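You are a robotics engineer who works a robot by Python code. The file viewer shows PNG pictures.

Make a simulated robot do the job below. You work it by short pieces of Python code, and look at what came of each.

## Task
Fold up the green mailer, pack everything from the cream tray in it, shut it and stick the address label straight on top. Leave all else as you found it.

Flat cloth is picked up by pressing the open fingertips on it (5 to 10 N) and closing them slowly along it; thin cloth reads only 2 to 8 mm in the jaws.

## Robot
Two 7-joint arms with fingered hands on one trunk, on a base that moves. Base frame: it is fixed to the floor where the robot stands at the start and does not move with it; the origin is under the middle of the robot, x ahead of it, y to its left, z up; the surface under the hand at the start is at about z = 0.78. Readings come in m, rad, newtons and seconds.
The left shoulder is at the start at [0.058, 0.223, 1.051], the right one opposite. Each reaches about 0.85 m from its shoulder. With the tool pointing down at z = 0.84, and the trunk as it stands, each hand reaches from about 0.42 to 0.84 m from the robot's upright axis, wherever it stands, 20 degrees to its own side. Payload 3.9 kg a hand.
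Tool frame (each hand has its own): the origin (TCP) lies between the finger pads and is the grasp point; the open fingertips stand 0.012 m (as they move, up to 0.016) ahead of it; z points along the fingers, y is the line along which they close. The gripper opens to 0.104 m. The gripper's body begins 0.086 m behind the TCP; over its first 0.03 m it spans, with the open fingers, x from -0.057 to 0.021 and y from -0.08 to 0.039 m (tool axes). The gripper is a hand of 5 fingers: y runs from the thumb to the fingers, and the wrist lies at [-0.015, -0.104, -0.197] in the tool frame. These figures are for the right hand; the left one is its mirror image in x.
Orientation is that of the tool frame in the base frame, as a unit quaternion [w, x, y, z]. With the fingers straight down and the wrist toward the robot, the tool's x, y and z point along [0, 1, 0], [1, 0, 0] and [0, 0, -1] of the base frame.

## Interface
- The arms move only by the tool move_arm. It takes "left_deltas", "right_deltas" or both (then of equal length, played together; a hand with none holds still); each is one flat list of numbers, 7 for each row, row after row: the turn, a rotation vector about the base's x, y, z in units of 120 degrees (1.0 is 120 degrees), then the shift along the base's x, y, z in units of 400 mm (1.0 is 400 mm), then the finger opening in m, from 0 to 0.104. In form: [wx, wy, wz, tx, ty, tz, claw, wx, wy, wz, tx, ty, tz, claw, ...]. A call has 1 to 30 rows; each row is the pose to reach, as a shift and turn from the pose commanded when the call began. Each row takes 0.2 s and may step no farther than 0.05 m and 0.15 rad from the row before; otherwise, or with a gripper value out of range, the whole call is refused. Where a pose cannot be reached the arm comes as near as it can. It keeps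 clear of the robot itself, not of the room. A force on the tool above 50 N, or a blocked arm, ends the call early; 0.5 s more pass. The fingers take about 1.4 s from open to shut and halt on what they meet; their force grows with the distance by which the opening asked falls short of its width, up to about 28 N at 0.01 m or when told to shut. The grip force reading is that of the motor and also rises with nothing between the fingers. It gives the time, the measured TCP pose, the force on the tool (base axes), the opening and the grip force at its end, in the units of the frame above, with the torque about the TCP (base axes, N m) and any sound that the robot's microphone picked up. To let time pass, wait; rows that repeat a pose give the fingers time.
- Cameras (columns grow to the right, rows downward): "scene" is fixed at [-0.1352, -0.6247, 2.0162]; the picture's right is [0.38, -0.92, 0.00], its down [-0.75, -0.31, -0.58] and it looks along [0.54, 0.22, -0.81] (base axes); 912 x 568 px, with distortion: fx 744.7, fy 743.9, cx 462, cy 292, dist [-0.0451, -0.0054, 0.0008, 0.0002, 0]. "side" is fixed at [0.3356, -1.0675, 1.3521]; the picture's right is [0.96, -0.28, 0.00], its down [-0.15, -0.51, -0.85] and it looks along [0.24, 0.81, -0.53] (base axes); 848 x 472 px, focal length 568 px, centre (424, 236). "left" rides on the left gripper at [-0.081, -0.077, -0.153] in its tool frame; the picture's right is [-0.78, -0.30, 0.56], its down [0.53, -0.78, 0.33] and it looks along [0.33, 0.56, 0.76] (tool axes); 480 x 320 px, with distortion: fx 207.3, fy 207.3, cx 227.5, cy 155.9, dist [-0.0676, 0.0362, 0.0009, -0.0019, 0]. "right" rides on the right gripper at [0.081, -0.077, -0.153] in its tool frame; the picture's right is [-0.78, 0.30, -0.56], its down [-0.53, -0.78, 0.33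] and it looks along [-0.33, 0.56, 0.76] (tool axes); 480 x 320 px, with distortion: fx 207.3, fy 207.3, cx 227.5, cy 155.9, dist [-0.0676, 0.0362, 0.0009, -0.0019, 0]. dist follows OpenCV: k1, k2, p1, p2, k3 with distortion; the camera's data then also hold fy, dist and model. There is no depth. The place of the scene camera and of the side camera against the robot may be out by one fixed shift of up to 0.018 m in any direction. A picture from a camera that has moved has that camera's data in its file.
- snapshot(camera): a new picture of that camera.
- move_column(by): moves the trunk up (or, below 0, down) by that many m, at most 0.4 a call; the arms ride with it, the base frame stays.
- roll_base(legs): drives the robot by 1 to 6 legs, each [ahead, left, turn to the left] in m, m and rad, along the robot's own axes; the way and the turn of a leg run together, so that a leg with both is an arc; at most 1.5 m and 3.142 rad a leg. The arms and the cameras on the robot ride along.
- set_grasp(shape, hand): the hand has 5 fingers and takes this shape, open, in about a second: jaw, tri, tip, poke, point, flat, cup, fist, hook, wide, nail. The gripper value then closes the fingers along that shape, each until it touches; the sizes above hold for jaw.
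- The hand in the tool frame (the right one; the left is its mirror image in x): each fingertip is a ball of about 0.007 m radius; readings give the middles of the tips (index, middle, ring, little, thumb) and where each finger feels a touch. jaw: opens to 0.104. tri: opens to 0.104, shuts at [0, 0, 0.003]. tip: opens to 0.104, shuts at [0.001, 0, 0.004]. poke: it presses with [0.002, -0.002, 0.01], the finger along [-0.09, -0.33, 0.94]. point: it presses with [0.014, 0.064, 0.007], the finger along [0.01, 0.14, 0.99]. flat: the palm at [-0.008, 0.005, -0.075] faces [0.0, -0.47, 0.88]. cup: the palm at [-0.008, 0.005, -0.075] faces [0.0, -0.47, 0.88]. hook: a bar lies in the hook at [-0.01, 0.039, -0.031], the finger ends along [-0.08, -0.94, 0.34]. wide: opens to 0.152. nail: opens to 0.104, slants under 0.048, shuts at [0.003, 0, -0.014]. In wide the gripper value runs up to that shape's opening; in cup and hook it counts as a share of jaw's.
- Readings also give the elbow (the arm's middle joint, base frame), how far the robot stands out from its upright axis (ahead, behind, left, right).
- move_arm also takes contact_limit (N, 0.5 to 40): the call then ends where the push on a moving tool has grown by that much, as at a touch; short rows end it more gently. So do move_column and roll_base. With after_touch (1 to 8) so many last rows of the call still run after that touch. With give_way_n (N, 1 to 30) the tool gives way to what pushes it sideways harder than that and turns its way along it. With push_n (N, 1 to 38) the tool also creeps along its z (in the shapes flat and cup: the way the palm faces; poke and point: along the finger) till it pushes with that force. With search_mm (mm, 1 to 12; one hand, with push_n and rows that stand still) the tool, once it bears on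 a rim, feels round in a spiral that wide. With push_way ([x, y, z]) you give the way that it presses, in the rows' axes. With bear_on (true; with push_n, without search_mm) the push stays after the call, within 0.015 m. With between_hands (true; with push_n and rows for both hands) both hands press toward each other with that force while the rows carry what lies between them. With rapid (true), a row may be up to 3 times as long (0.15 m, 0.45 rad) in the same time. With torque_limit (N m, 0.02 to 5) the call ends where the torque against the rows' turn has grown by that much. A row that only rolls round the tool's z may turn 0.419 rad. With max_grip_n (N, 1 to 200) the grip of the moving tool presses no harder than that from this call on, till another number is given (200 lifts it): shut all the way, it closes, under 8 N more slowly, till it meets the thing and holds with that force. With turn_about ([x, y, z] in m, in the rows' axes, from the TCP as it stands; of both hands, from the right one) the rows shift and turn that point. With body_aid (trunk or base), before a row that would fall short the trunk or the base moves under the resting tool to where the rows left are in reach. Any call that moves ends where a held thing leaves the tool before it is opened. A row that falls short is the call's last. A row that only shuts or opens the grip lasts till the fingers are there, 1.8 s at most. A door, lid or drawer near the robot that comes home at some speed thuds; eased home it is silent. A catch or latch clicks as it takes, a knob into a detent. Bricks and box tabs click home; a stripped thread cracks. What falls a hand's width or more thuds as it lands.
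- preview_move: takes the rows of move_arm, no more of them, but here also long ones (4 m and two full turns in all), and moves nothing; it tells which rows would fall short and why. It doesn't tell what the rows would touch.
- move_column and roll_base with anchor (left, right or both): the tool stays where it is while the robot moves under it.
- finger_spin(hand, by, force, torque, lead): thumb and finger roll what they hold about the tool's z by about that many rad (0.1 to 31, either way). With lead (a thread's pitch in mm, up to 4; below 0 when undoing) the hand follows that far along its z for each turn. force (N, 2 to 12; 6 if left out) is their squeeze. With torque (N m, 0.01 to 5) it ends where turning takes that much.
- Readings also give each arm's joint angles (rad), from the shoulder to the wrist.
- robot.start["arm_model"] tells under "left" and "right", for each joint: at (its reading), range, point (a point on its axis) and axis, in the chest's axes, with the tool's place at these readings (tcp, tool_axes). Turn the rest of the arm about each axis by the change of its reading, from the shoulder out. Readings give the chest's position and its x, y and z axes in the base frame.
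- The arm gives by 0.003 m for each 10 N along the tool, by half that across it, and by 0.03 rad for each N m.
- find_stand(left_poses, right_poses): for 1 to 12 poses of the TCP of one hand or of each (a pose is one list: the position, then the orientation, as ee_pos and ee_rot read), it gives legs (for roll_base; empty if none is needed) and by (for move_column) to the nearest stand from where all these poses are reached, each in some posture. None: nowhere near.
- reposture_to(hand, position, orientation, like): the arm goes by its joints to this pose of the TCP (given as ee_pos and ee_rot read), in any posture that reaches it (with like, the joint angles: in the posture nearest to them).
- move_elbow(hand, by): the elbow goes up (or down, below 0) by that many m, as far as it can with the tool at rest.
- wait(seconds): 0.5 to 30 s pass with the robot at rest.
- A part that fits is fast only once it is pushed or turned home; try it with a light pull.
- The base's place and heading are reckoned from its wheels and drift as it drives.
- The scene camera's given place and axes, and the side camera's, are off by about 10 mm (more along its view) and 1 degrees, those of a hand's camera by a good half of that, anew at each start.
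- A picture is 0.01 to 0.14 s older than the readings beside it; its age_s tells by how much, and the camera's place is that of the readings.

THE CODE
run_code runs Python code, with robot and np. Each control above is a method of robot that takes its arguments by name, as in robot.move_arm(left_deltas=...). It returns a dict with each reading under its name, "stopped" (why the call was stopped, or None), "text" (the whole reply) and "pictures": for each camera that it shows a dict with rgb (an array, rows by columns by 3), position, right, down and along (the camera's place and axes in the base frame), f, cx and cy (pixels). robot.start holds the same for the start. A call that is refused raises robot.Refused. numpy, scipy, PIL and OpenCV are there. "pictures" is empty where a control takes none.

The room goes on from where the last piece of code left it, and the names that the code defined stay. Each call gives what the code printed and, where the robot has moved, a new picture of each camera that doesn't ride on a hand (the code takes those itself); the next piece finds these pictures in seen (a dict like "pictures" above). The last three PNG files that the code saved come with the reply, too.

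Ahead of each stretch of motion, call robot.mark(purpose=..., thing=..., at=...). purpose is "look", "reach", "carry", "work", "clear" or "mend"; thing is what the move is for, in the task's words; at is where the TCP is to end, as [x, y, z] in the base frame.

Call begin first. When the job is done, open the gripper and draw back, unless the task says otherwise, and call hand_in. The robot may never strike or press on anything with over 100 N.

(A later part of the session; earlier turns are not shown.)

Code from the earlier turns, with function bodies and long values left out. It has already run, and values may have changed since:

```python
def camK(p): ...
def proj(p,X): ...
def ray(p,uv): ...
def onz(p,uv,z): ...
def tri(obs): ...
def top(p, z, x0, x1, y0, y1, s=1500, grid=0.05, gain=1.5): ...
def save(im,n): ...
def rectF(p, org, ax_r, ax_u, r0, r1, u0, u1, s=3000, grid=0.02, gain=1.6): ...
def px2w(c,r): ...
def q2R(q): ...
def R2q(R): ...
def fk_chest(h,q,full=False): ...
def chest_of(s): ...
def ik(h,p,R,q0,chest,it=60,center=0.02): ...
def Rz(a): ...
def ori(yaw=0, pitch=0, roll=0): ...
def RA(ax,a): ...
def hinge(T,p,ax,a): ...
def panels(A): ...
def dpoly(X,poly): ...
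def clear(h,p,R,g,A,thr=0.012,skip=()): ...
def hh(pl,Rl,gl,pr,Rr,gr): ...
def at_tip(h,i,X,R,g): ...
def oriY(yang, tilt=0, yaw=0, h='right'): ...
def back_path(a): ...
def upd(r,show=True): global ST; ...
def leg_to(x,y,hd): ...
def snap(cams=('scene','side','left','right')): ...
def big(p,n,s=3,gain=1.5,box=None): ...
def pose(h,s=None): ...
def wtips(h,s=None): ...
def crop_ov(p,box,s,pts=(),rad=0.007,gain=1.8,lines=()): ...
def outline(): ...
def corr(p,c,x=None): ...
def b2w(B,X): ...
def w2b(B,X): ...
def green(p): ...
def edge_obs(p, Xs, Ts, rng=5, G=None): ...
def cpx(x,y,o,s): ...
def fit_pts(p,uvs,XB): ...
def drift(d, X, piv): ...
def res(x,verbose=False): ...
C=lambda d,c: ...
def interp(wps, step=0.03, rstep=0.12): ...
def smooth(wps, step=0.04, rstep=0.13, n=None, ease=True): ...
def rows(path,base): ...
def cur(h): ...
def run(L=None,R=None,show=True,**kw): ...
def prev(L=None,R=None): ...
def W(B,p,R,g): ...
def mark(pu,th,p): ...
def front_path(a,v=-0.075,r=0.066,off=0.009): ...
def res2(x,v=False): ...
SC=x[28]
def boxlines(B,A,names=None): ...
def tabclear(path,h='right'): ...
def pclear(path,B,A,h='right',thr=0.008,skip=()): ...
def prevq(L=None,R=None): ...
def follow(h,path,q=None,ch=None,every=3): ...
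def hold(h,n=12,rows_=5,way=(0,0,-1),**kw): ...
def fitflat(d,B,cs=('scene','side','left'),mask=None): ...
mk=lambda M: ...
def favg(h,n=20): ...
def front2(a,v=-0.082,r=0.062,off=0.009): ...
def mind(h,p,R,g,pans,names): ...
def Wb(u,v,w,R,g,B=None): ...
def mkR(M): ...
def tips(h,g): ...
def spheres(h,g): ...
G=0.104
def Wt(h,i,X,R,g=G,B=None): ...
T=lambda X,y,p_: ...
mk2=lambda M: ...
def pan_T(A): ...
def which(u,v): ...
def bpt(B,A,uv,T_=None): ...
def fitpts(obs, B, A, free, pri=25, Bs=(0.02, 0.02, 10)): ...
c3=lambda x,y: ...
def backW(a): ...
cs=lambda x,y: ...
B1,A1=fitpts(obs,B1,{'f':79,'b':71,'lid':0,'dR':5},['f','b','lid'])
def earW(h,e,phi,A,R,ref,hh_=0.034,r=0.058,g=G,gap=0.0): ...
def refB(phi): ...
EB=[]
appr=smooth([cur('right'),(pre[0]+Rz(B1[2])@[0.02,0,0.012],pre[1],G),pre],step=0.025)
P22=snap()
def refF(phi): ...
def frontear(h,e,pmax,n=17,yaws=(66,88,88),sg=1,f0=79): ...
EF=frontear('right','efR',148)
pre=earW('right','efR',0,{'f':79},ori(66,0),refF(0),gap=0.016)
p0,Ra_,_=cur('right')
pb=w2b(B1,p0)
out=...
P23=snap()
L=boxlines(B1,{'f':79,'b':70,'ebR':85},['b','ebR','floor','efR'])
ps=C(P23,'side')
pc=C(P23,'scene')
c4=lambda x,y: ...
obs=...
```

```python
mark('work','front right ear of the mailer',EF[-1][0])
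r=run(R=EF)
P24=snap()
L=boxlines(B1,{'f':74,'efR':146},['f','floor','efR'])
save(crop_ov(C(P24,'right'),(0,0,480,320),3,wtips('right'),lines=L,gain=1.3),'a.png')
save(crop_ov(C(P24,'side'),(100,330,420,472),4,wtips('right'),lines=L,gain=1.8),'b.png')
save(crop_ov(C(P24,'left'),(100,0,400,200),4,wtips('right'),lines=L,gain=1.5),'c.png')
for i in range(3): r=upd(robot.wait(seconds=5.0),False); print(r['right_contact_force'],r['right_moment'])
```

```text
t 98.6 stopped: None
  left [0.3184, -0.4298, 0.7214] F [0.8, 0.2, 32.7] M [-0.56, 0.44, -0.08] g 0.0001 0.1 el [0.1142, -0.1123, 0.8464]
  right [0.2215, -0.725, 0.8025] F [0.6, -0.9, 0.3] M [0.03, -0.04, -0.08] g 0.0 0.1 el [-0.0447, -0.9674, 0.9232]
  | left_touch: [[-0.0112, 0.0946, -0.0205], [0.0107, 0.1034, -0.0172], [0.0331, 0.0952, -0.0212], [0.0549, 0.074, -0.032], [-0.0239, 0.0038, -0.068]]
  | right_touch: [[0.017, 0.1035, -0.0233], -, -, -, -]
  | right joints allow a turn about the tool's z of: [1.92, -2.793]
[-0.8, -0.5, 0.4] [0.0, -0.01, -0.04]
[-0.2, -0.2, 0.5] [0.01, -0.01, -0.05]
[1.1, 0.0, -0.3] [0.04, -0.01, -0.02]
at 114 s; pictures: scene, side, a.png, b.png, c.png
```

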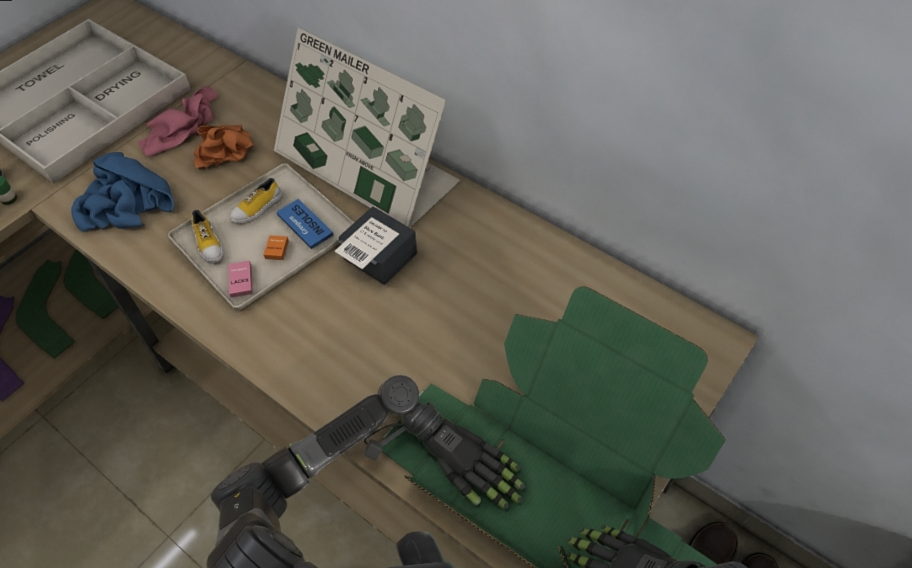

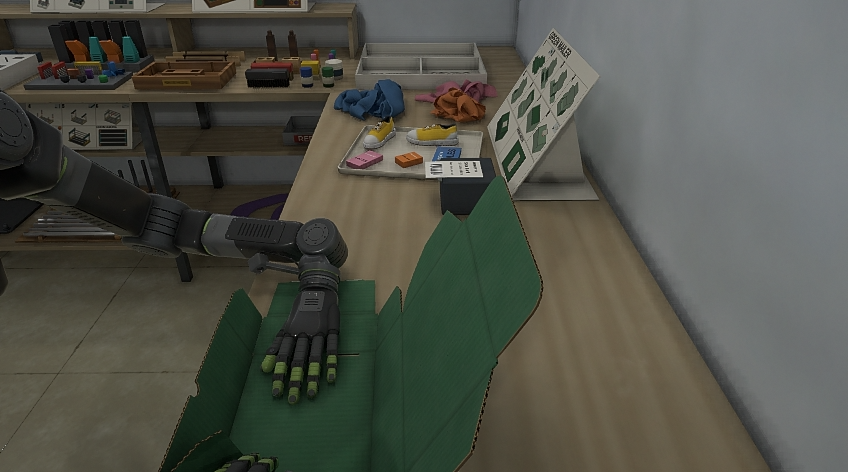

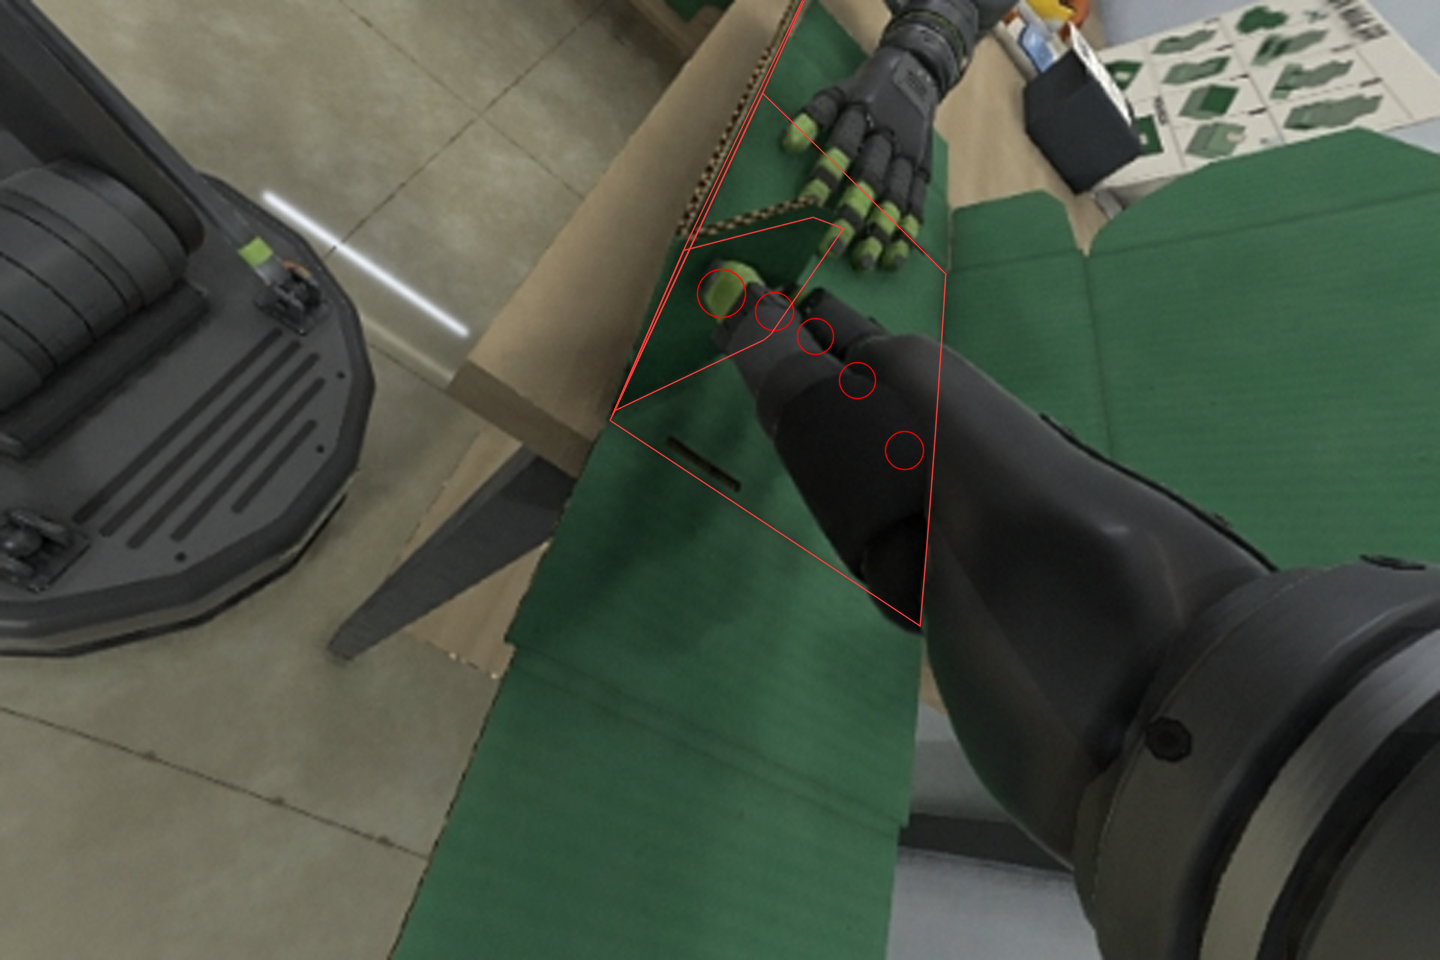

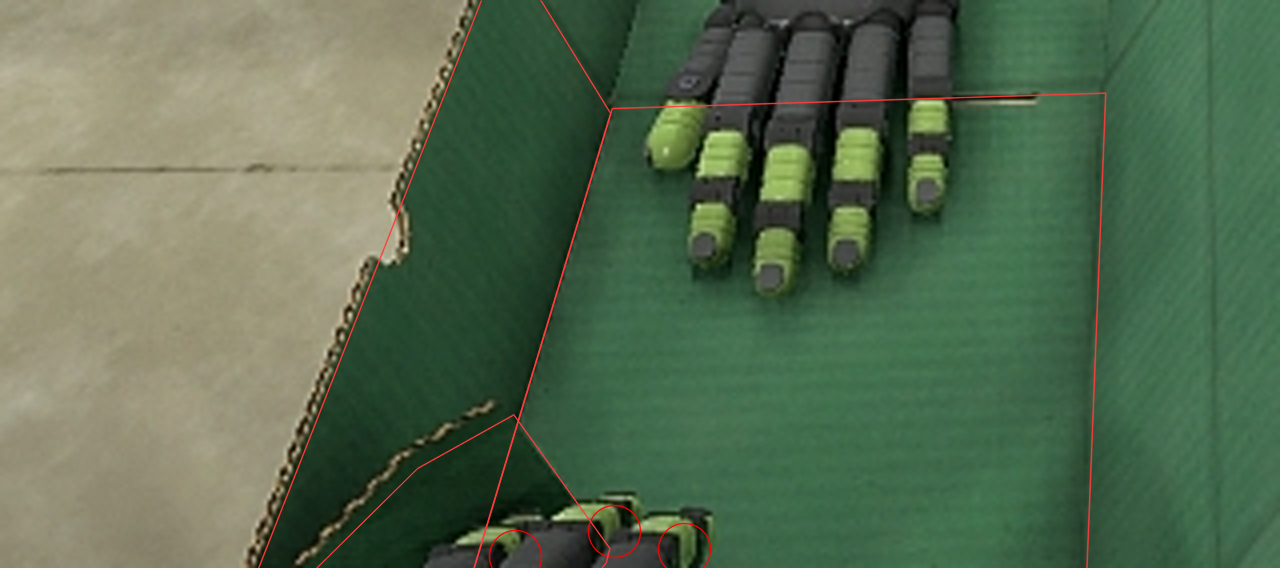

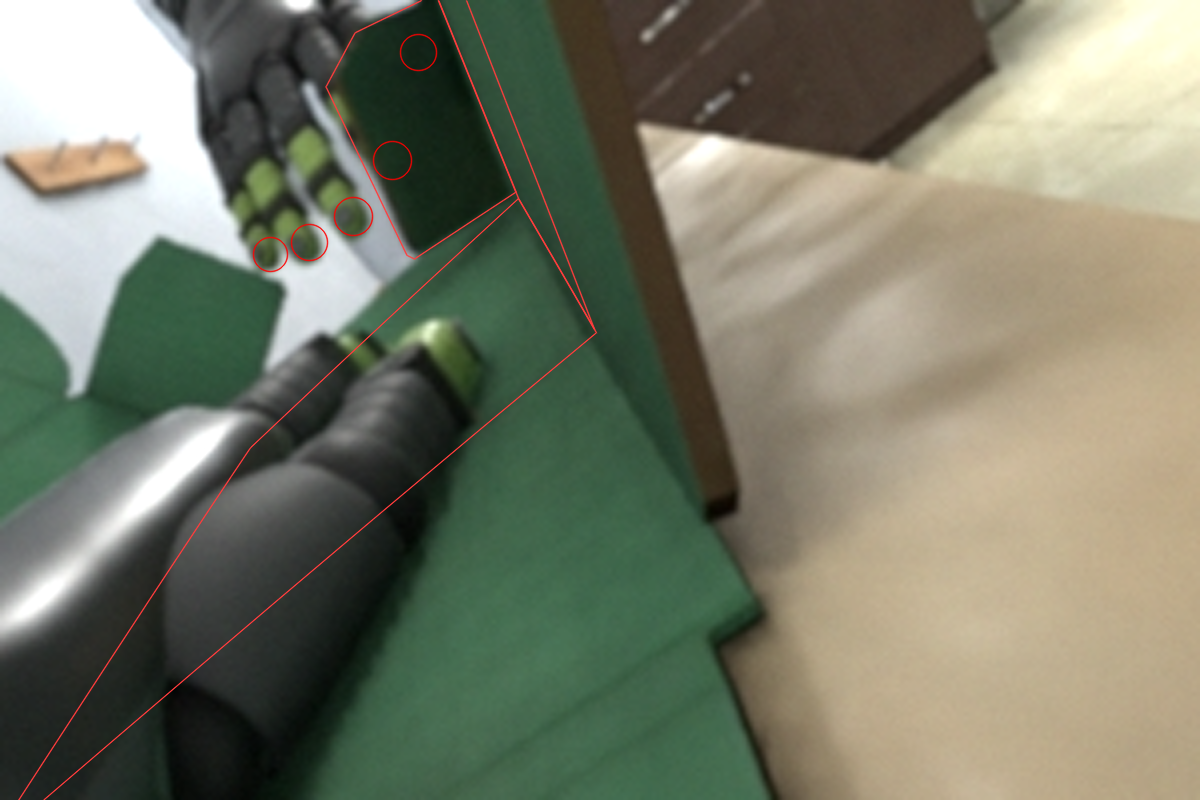

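```python
p0,Ra_,_=cur('right'); pb=w2b(B1,p0)
out=smooth([cur('right'),Wb(pb[0]+0.010,pb[1]-0.035,pb[2]+0.002,ori(88),G),Wb(-0.035,-0.30,0.022,ori(88),G),Wb(-0.02,-0.42,0.0,ori(86,5),G)],step=0.03)
print(prevq(R=out))
mark('clear','front right ear of the mailer',out[-1][0])
r=run(R=out)
P25=snap()
L=boxlines(B1,{'f':74,'b':63,'ebR':73,'efR':85},['f','b','ebR','floor','efR','oR','iR'])
save(crop_ov(C(P25,'right'),(0,0,480,320),3,wtips('right'),lines=L,gain=1.3),'a.png')
save(crop_ov(C(P25,'left'),(100,0,400,200),4,wtips('right'),lines=L,gain=1.5),'b.png')
save(crop_ov(C(P25,'scene'),(480,380,800,568),4,wtips('right'),lines=L,gain=1.6),'c.png')
```

```text
every row is in reach
t 116.7 stopped: None
  left [0.318, -0.4306, 0.7219] F [1.6, -0.7, 32.1] M [-0.77, 0.56, -0.06] g 0.096 0.1 el [0.1143, -0.1126, 0.8462]
  right [0.1967, -0.9681, 0.7828] F [0.3, -0.1, -0.3] M [0.0, 0.0, 0.02] g 0.0955 0.1 el [-0.1163, -1.0126, 0.9675]
  | left_touch: [[-0.0111, 0.094, -0.0194], [0.0114, 0.104, -0.0148], [0.0325, 0.0954, -0.0197], -, [-0.0237, 0.0025, -0.0676]]
  | right joints allow a turn about the tool's z of: [3.84, -1.92]
at 117 s; pictures: scene, side, a.png, b.png, c.png
```

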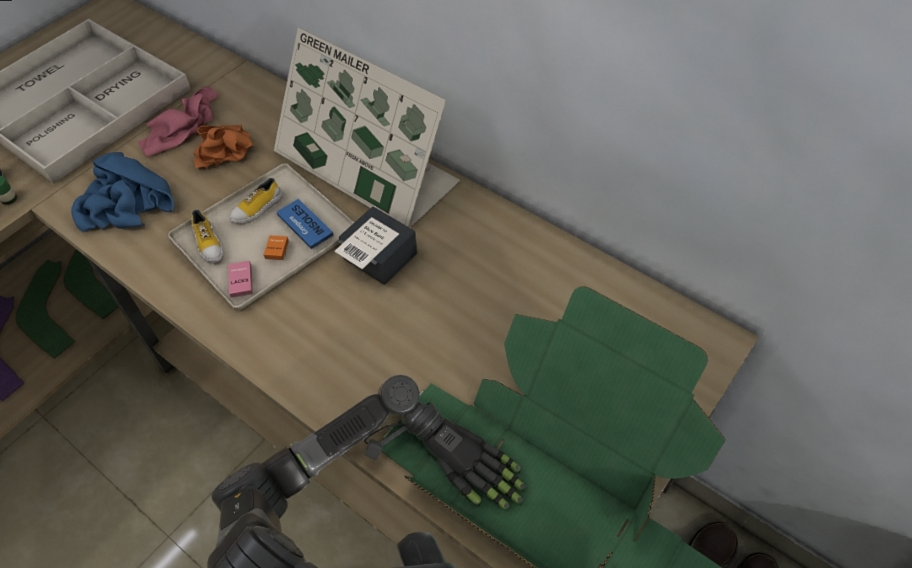

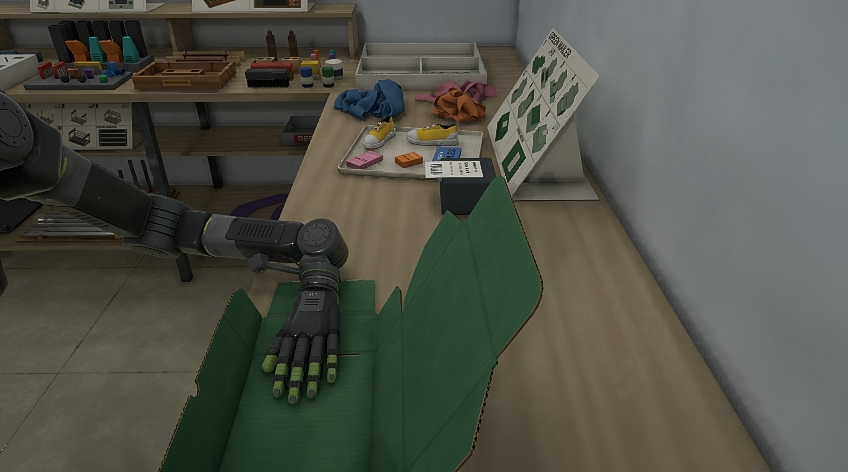

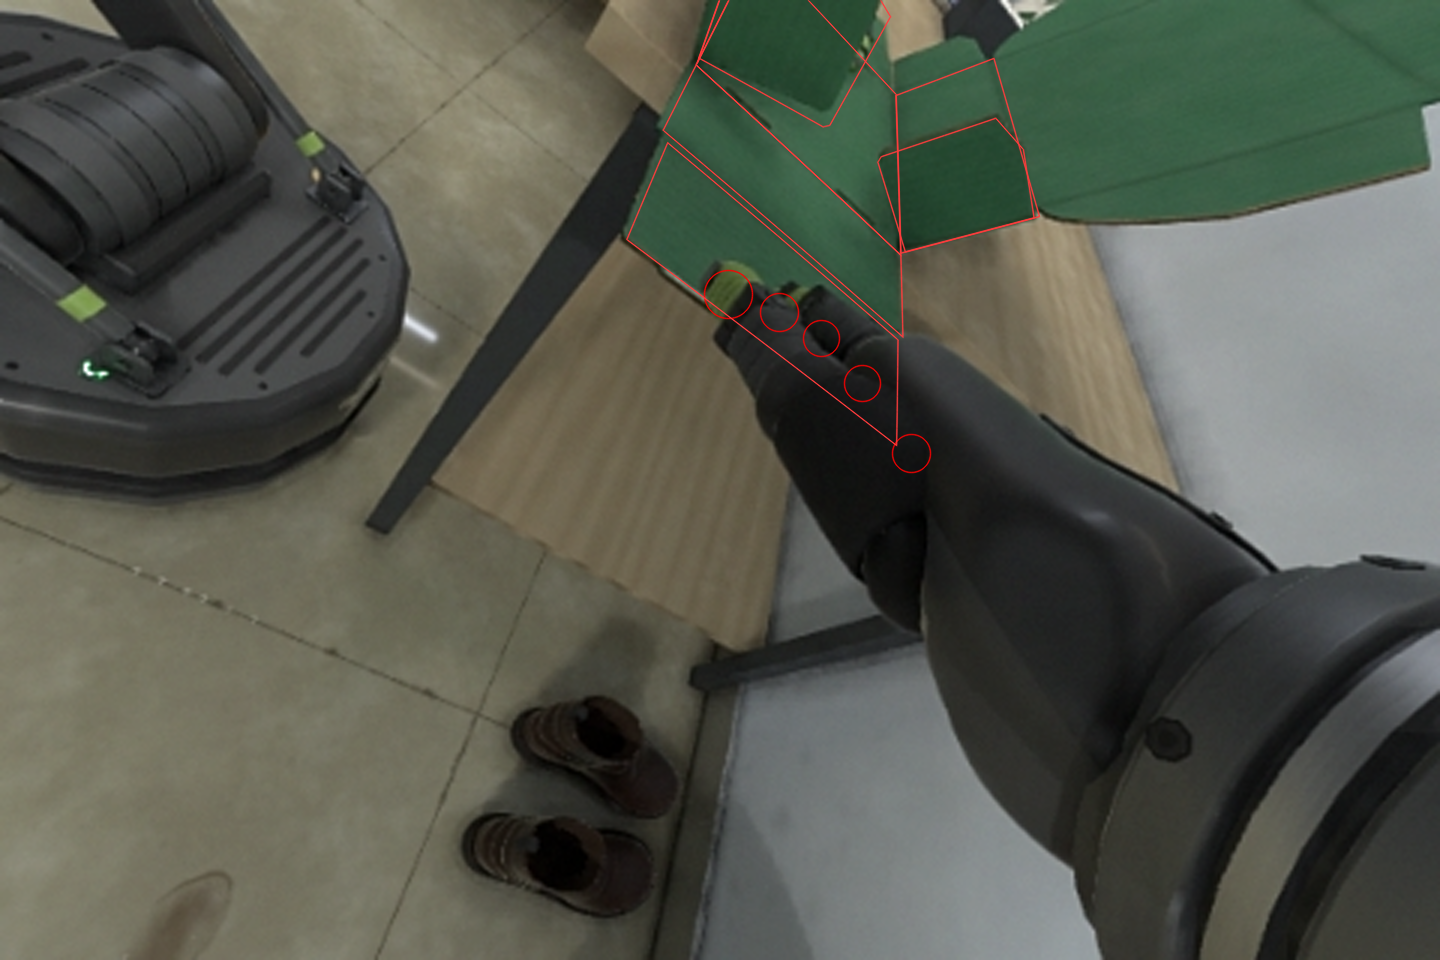

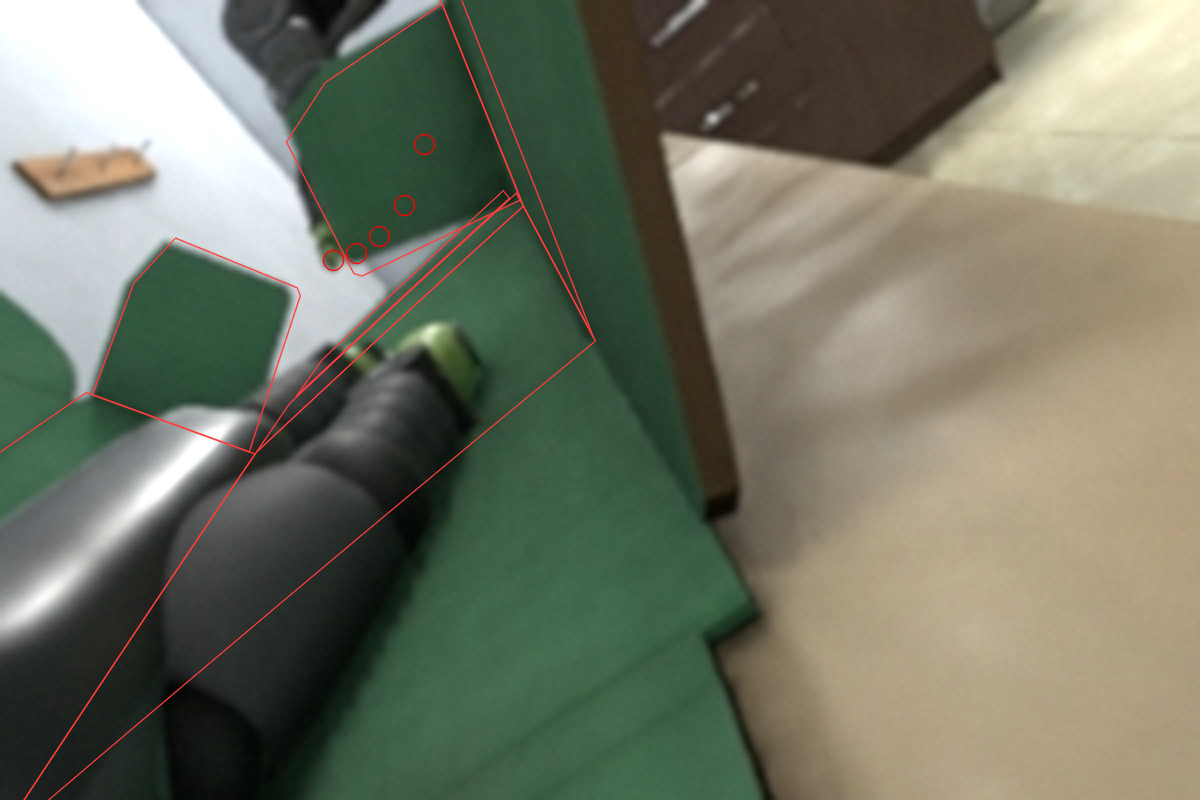

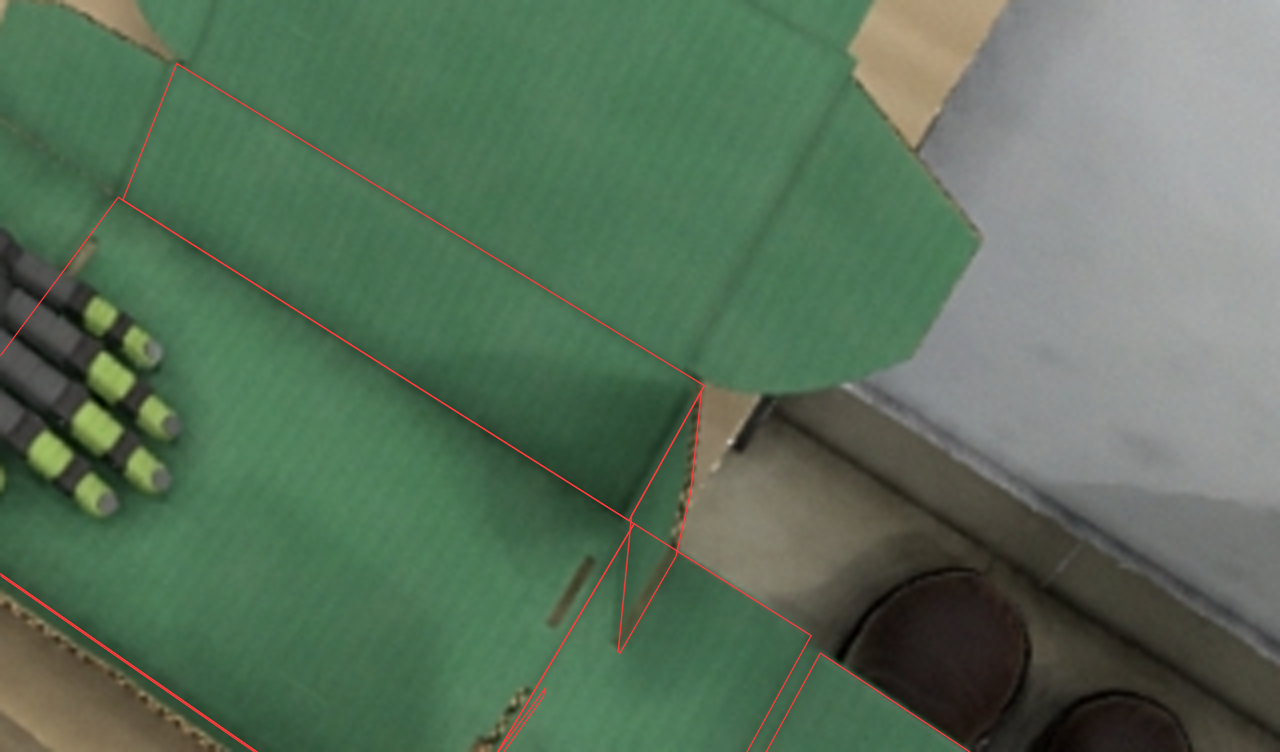

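```python
def touchW(h,A,pn,uv,R,ref,names=None,g=G,gap=0.0,side=-1):
    T_=pan_T(A)[pn]; X=(T_@[uv[0],uv[1],0.001,1])[:3]*SC; n=side*T_[:3,2]
    pa=panels(A); polys=[pa[k]*SC for k in (names or [pn])]; Cs,rs,nm=spheres(h,g)
    t=tips(h,g)[ref] if np.isscalar(ref) else np.array(ref)@tips(h,g)
    p=X+n*0.09-R@t; O=Cs@R.T
    for k in range(300):
        d=min((dpoly(p+O,poly)-rs).min() for poly in polys)-gap
        if d<2e-4: break
        p=p-n*min(d,0.01)
    return W(B1,p,R,g)
def chk(h,w,A,thr=0.005): return clear(h,w2b(B1,w[0])/SC,Rz(-B1[2])@w[1],w[2],A,thr)[:5]
A0={'f':71,'b':63,'ebR':73,'efR':90,'dR':10}
EB2=[earW('right','ebR',phi,{**A0,'b':np.interp(phi,[70,110],[64,62])},ori(92,0),refB(phi)) for phi in np.linspace(76,148,9)]
for phi,w in zip(np.linspace(76,148,9),EB2): print(round(phi),chk('right',w,{**A0,'ebR':phi},0.008))
pre=earW('right','ebR',73,A0,ori(91,0),refB(73),gap=0.02)
a1=smooth([cur('right'),pre,EB2[0]],step=0.03); pclear(a1,B1,A0)
LP=[]
for b,l in [(63,0),(70,0),(77,0),(84,0),(90,0),(90,7),(90,14),(90,20),(90,26)]:
    A={**A0,'b':b,'lid':l,'ebR':88}; w=touchW('right',A,'lid',(0.275,-0.108),ori(np.interp(b+l,[63,90,116],[72,88,92]),np.interp(b+l,[63,90],[14,10])),4,['lid','dR']); LP.append(w)
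    print(b,l,np.round(w2b(B1,w[0]),3),chk('right',w,A))
Ar={**A0,'ebR':88}
l0=touchW('right',Ar,'lid',(0.275,-0.108),ori(72,14),4,['lid','dR'],gap=0.012); lb=w2b(B1,l0[0]); e=w2b(B1,EB2[-1][0])
a2=smooth([EB2[-1],Wb(e[0]-0.012,e[1]-0.04,e[2]+0.002,ori(92),G),Wb(0.04,-0.30,0.035,ori(86,4),G),Wb(0.15,-0.335,0.06,ori(76,10),G),Wb(lb[0]+0.01,-0.30,lb[2]-0.01,ori(72,14),G),l0],step=0.035)
print('a2'); pclear(a2,B1,Ar); print(prevq(R=a1+EB2+a2+LP))
```

```text
76 [(1, 'ebR', 'miT'), (7, 'ebR', 'ixT'), (7, 'ebR', 'mi')]
85 [(1, 'ebR', 'miT'), (7, 'ebR', 'mi')]
94 [(1, 'ebR', 'miT'), (7, 'ebR', 'mi'), (8, 'ebR', 'riT')]
103 [(1, 'ebR', 'miT'), (5, 'ebR', 'riT'), (7, 'ebR', 'mi')]
112 [(1, 'ebR', 'miT'), (1, 'ebR', 'riT'), (7, 'ebR', 'mi'), (8, 'ebR', 'ri')]
121 [(1, 'ebR', 'riT'), (3, 'ebR', 'miT'), (7, 'ebR', 'ri')]
130 [(0, 'ebR', 'riT'), (6, 'ebR', 'miT'), (6, 'ebR', 'ri'), (7, 'ebR', 'liT')]
139 [(0, 'ebR', 'riT'), (3, 'ebR', 'liT'), (5, 'ebR', 'ri'), (8, 'ebR', 'li')]
148 [(0, 'ebR', 'liT'), (1, 'ebR', 'riT'), (4, 'ebR', 'li'), (6, 'ebR', 'ri')]
6 [(-2, 'ebR', 'miT'), (3, 'ebR', 'ixT'), (3, 'ebR', 'mi')]
63 0 [ 0.207 -0.161  0.102] [(0, 'dR', 'palm'), (3, 'dR', 'th'), (3, 'lid', 'th')]
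70 0 [ 0.187 -0.16   0.114] [(1, 'dR', 'th'), (1, 'lid', 'th'), (1, 'lid', 'thT')]
77 0 [ 0.169 -0.159  0.123] [(0, 'lid', 'thT'), (1, 'dR', 'th'), (1, 'lid', 'th')]
84 0 [ 0.15  -0.158  0.128] [(0, 'lid', 'thT'), (2, 'lid', 'th'), (3, 'dR', 'th')]
90 0 [ 0.134 -0.156  0.131] [(0, 'lid', 'thT'), (2, 'lid', 'th'), (4, 'dR', 'th')]
90 7 [ 0.122 -0.156  0.131] [(0, 'lid', 'thT'), (3, 'lid', 'th')]
90 14 [ 0.11  -0.155  0.13 ] [(0, 'lid', 'thT'), (3, 'lid', 'th')]
90 20 [ 0.1   -0.154  0.128] [(0, 'lid', 'thT'), (3, 'lid', 'th')]
90 26 [ 0.091 -0.154  0.124] [(0, 'lid', 'thT'), (3, 'lid', 'th')]
a2
0 [(-8, 'ebR', 'mi'), (-8, 'ebR', 'ri'), (-7, 'ebR', 'liT'), (-2, 'ebR', 'li'), (0, 'ebR', 'ix')]
1 [(-6, 'ebR', 'miT'), (-3, 'ebR', 'mi'), (0, 'ebR', 'riT'), (2, 'ebR', 'ixT'), (6, 'ebR', 'ri')]
right hand would fall short: row 19, 20, 21 (row 19: the arm is stretched; short by 0.014 m and 0.017 rad; another posture of the arm reaches the last pose; with body_aid the robot looks for a place from which the rows are in reach)
at 117 s; pictures: scene, side
```

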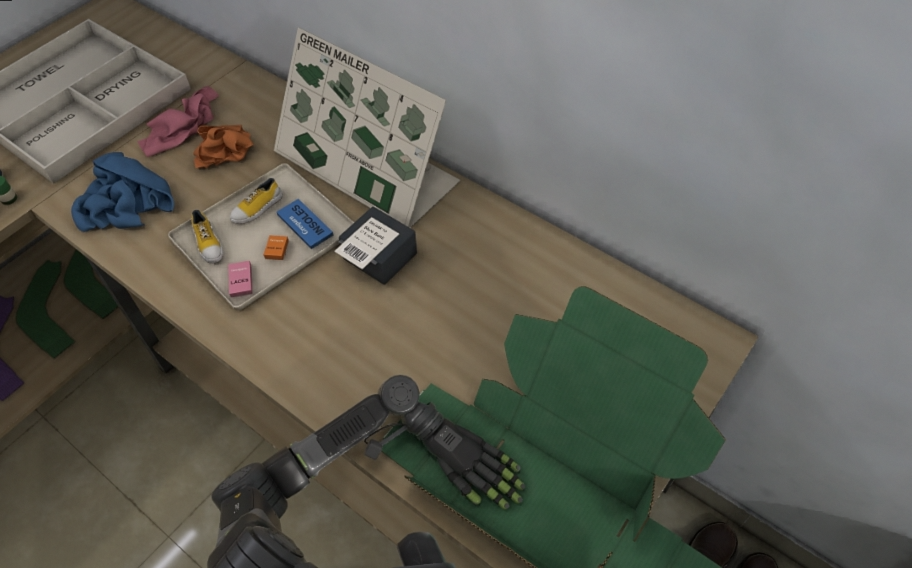

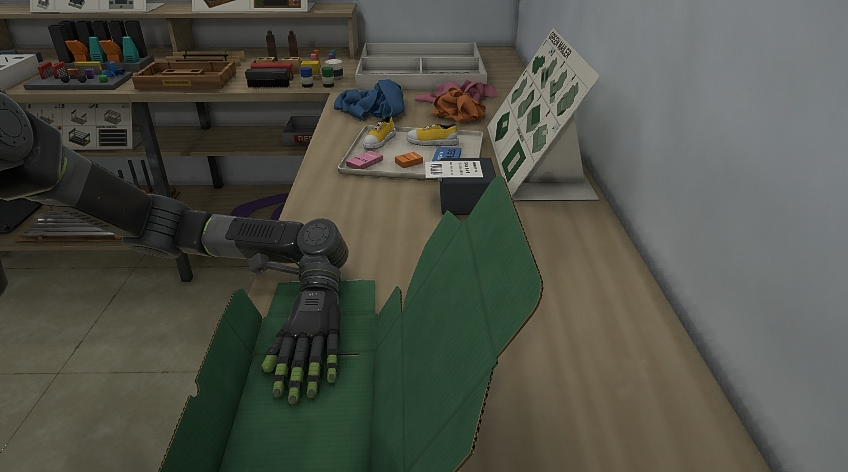

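```python
LP=[]
for b,l in [(63,0),(68,0),(73,0),(78,0),(84,0),(90,0),(90,7),(90,14),(90,20),(90,26)]:
    A={**A0,'b':b,'lid':l,'ebR':88}; LP.append(touchW('right',A,'lid',(0.27,-0.108),ori(np.interp(b+l,[63,90,116],[60,84,92]),np.interp(b+l,[63,90],[14,10])),4,['lid','dR']))
l0=touchW('right',Ar,'lid',(0.27,-0.108),ori(60,14),4,['lid','dR'],gap=0.008); lb=w2b(B1,l0[0]); print(lb)
a2=smooth([EB2[-1],Wb(e[0]-0.012,e[1]-0.04,e[2]+0.002,ori(92),G),Wb(0.04,-0.30,0.035,ori(82,4),G),Wb(0.135,-0.325,0.06,ori(64,10),G),Wb(lb[0]-0.012,-0.275,lb[2]-0.015,ori(56,14),G),l0],step=0.035)
pclear(a2,B1,Ar); msg=prevq(R=a1+EB2+a2+LP); print(msg)
if msg.startswith('every'):
    mark('mend','back right ear of the mailer',EB2[-1][0])
    r=run(R=a1[:-1]+EB2); r=upd(robot.wait(seconds=6.0),False)
    mark('reach','lid of the mailer',l0[0])
    r=run(R=a2)
    P26=snap()
    L=boxlines(B1,Ar,['f','b','ebR','floor','efR','lid','dR'])
    save(crop_ov(C(P26,'scene'),(480,330,800,568),4,wtips('right'),lines=L,gain=1.6),'c.png')
```

```text
[ 0.21878945 -0.16520098  0.08410858]
0 [(-8, 'ebR', 'liT'), (-8, 'ebR', 'mi'), (-8, 'ebR', 'ri'), (-3, 'ebR', 'li'), (0, 'ebR', 'ix')]
1 [(-5, 'ebR', 'miT'), (-4, 'ebR', 'mi'), (-1, 'ebR', 'riT'), (1, 'ebR', 'ixT'), (5, 'ebR', 'ri')]
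every row is in reach
t 120.4 stopped: None
  left [0.3177, -0.4303, 0.7218] F [0.8, -0.8, 32.9] M [-0.67, 0.53, -0.06] g 0.096 0.1 el [0.113, -0.1132, 0.8504]
  right [0.3099, -0.7493, 0.8047] F [-0.6, 0.3, -0.9] M [0.03, -0.05, 0.03] g 0.0955 0.1 el [0.024, -0.9406, 0.9305]
  | left_touch: [[-0.0121, 0.0938, -0.0213], [0.0111, 0.1036, -0.0155], [0.0327, 0.0956, -0.0199], -, [-0.0228, 0.0029, -0.0676]]
  | right_touch: [-, -, [-0.0371, 0.1052, -0.0224], -, -]
  | right joints allow a turn about the tool's z of: [2.269, -2.269]
t 130.4 stopped: None
  left [0.3179, -0.4313, 0.7219] F [0.6, -0.4, 33.3] M [-0.72, 0.52, -0.04] g 0.0 0.1 el [0.1146, -0.1122, 0.8488]
  right [0.487, -0.7731, 0.8658] F [0.3, 0.7, -0.2] M [0.02, 0.0, -0.01] g 0.0955 0.1 el [0.0999, -0.894, 0.9708]
  | left_touch: [[-0.012, 0.0939, -0.019], [0.0109, 0.1036, -0.0145], [0.0324, 0.0942, -0.02], [0.0545, 0.0731, -0.0315], [-0.023, 0.0039, -0.0673]]
  | right joints allow a turn about the tool's z of: [2.793, -0.524]
at 130 s; pictures: scene, side, c.png
```

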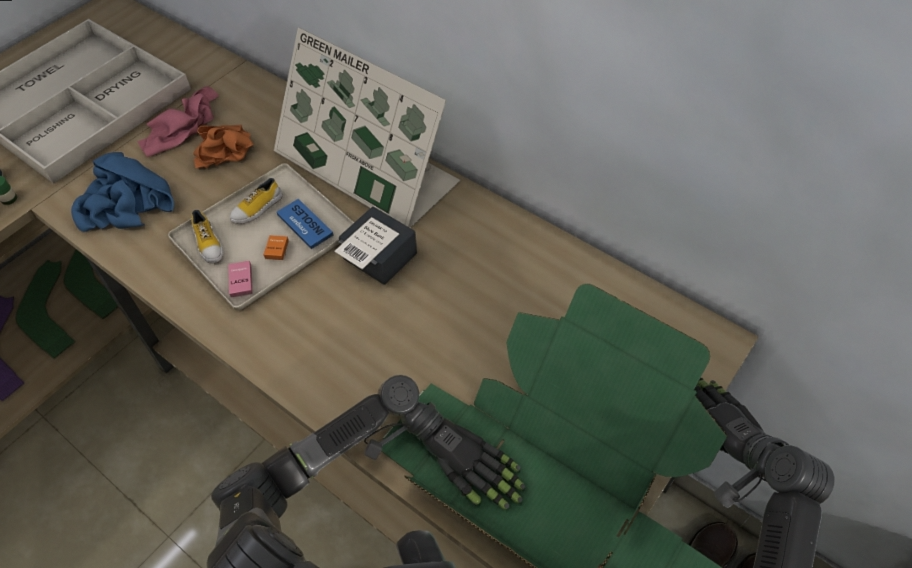

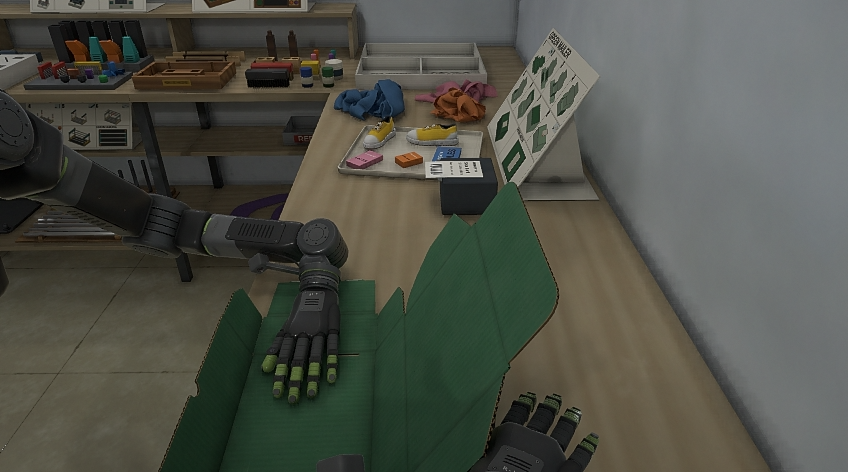

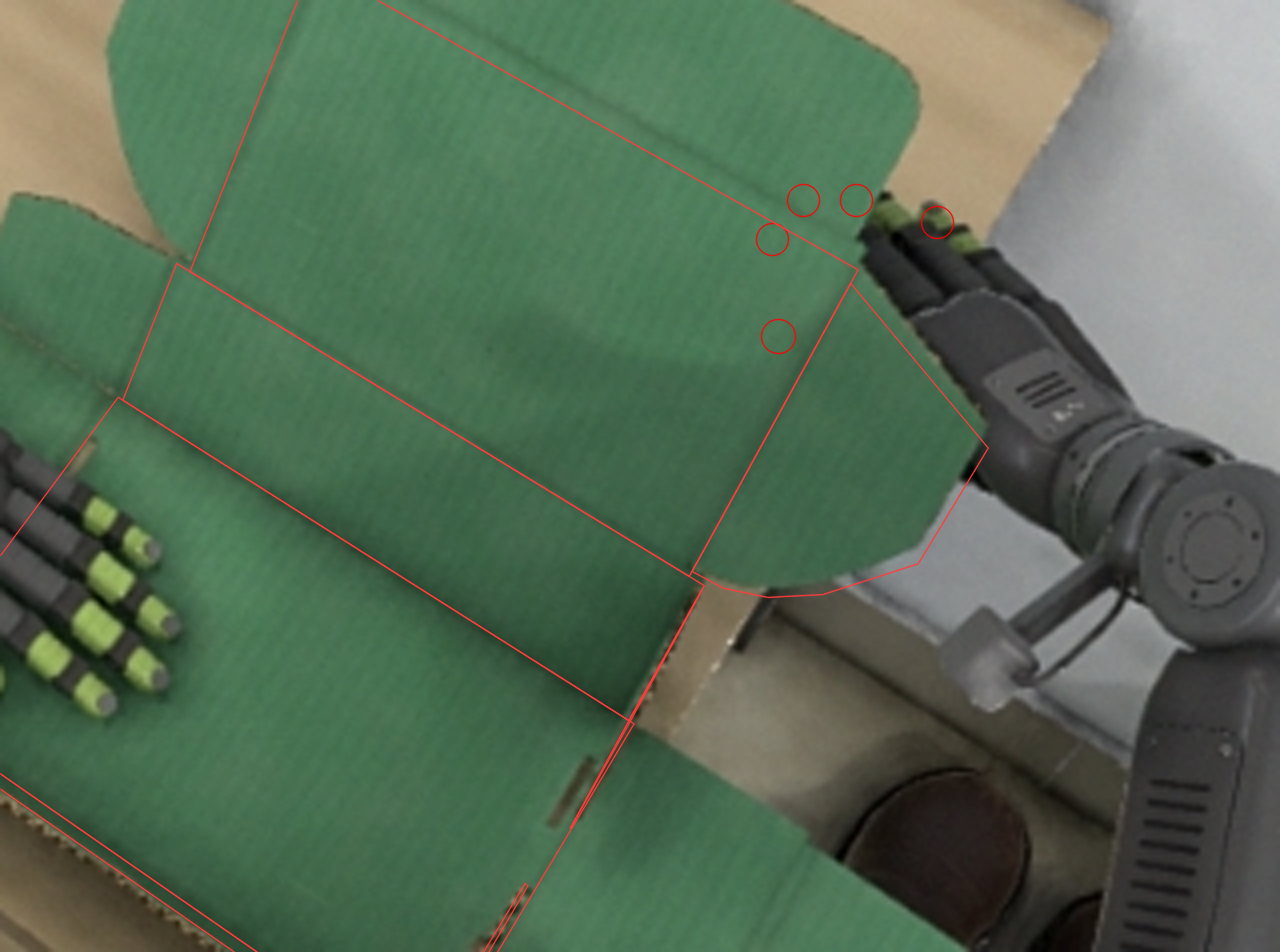

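```python
mark('work','lid of the mailer',LP[-1][0])
r=run(R=interp([cur('right')]+LP,step=0.02))
P27=snap()
L=boxlines(B1,{**Ar,'b':90,'lid':26},['f','b','ebR','floor','efR','lid','dR','tuck'])
save(crop_ov(C(P27,'side'),(100,100,560,472),3,wtips('right'),lines=L,gain=1.6),'c.png')
save(crop_ov(C(P27,'left'),(100,0,400,200),4,wtips('right'),lines=L,gain=1.5),'b.png')
```

```text
t 133.3 stopped: None
  left [0.318, -0.4313, 0.7219] F [-1.0, -1.2, 33.6] M [-0.71, 0.41, -0.03] g 0.0961 0.0 el [0.1146, -0.1122, 0.8488]
  right [0.3684, -0.7345, 0.9013] F [3.6, 0.3, 0.0] M [0.03, 0.16, -0.28] g 0.0955 0.0 el [0.0782, -0.9178, 0.9701]
  | left_touch: [[-0.0114, 0.0939, -0.0195], [0.0106, 0.1036, -0.0156], [0.0327, 0.0952, -0.0194], -, [-0.0228, 0.0033, -0.0674]]
  | right_touch: [-, -, -, -, [0.0429, 0.06, -0.0389]]
  | right joints allow a turn about the tool's z of: [4.189, -1.92]
at 133 s; pictures: scene, side, c.png, b.png
```

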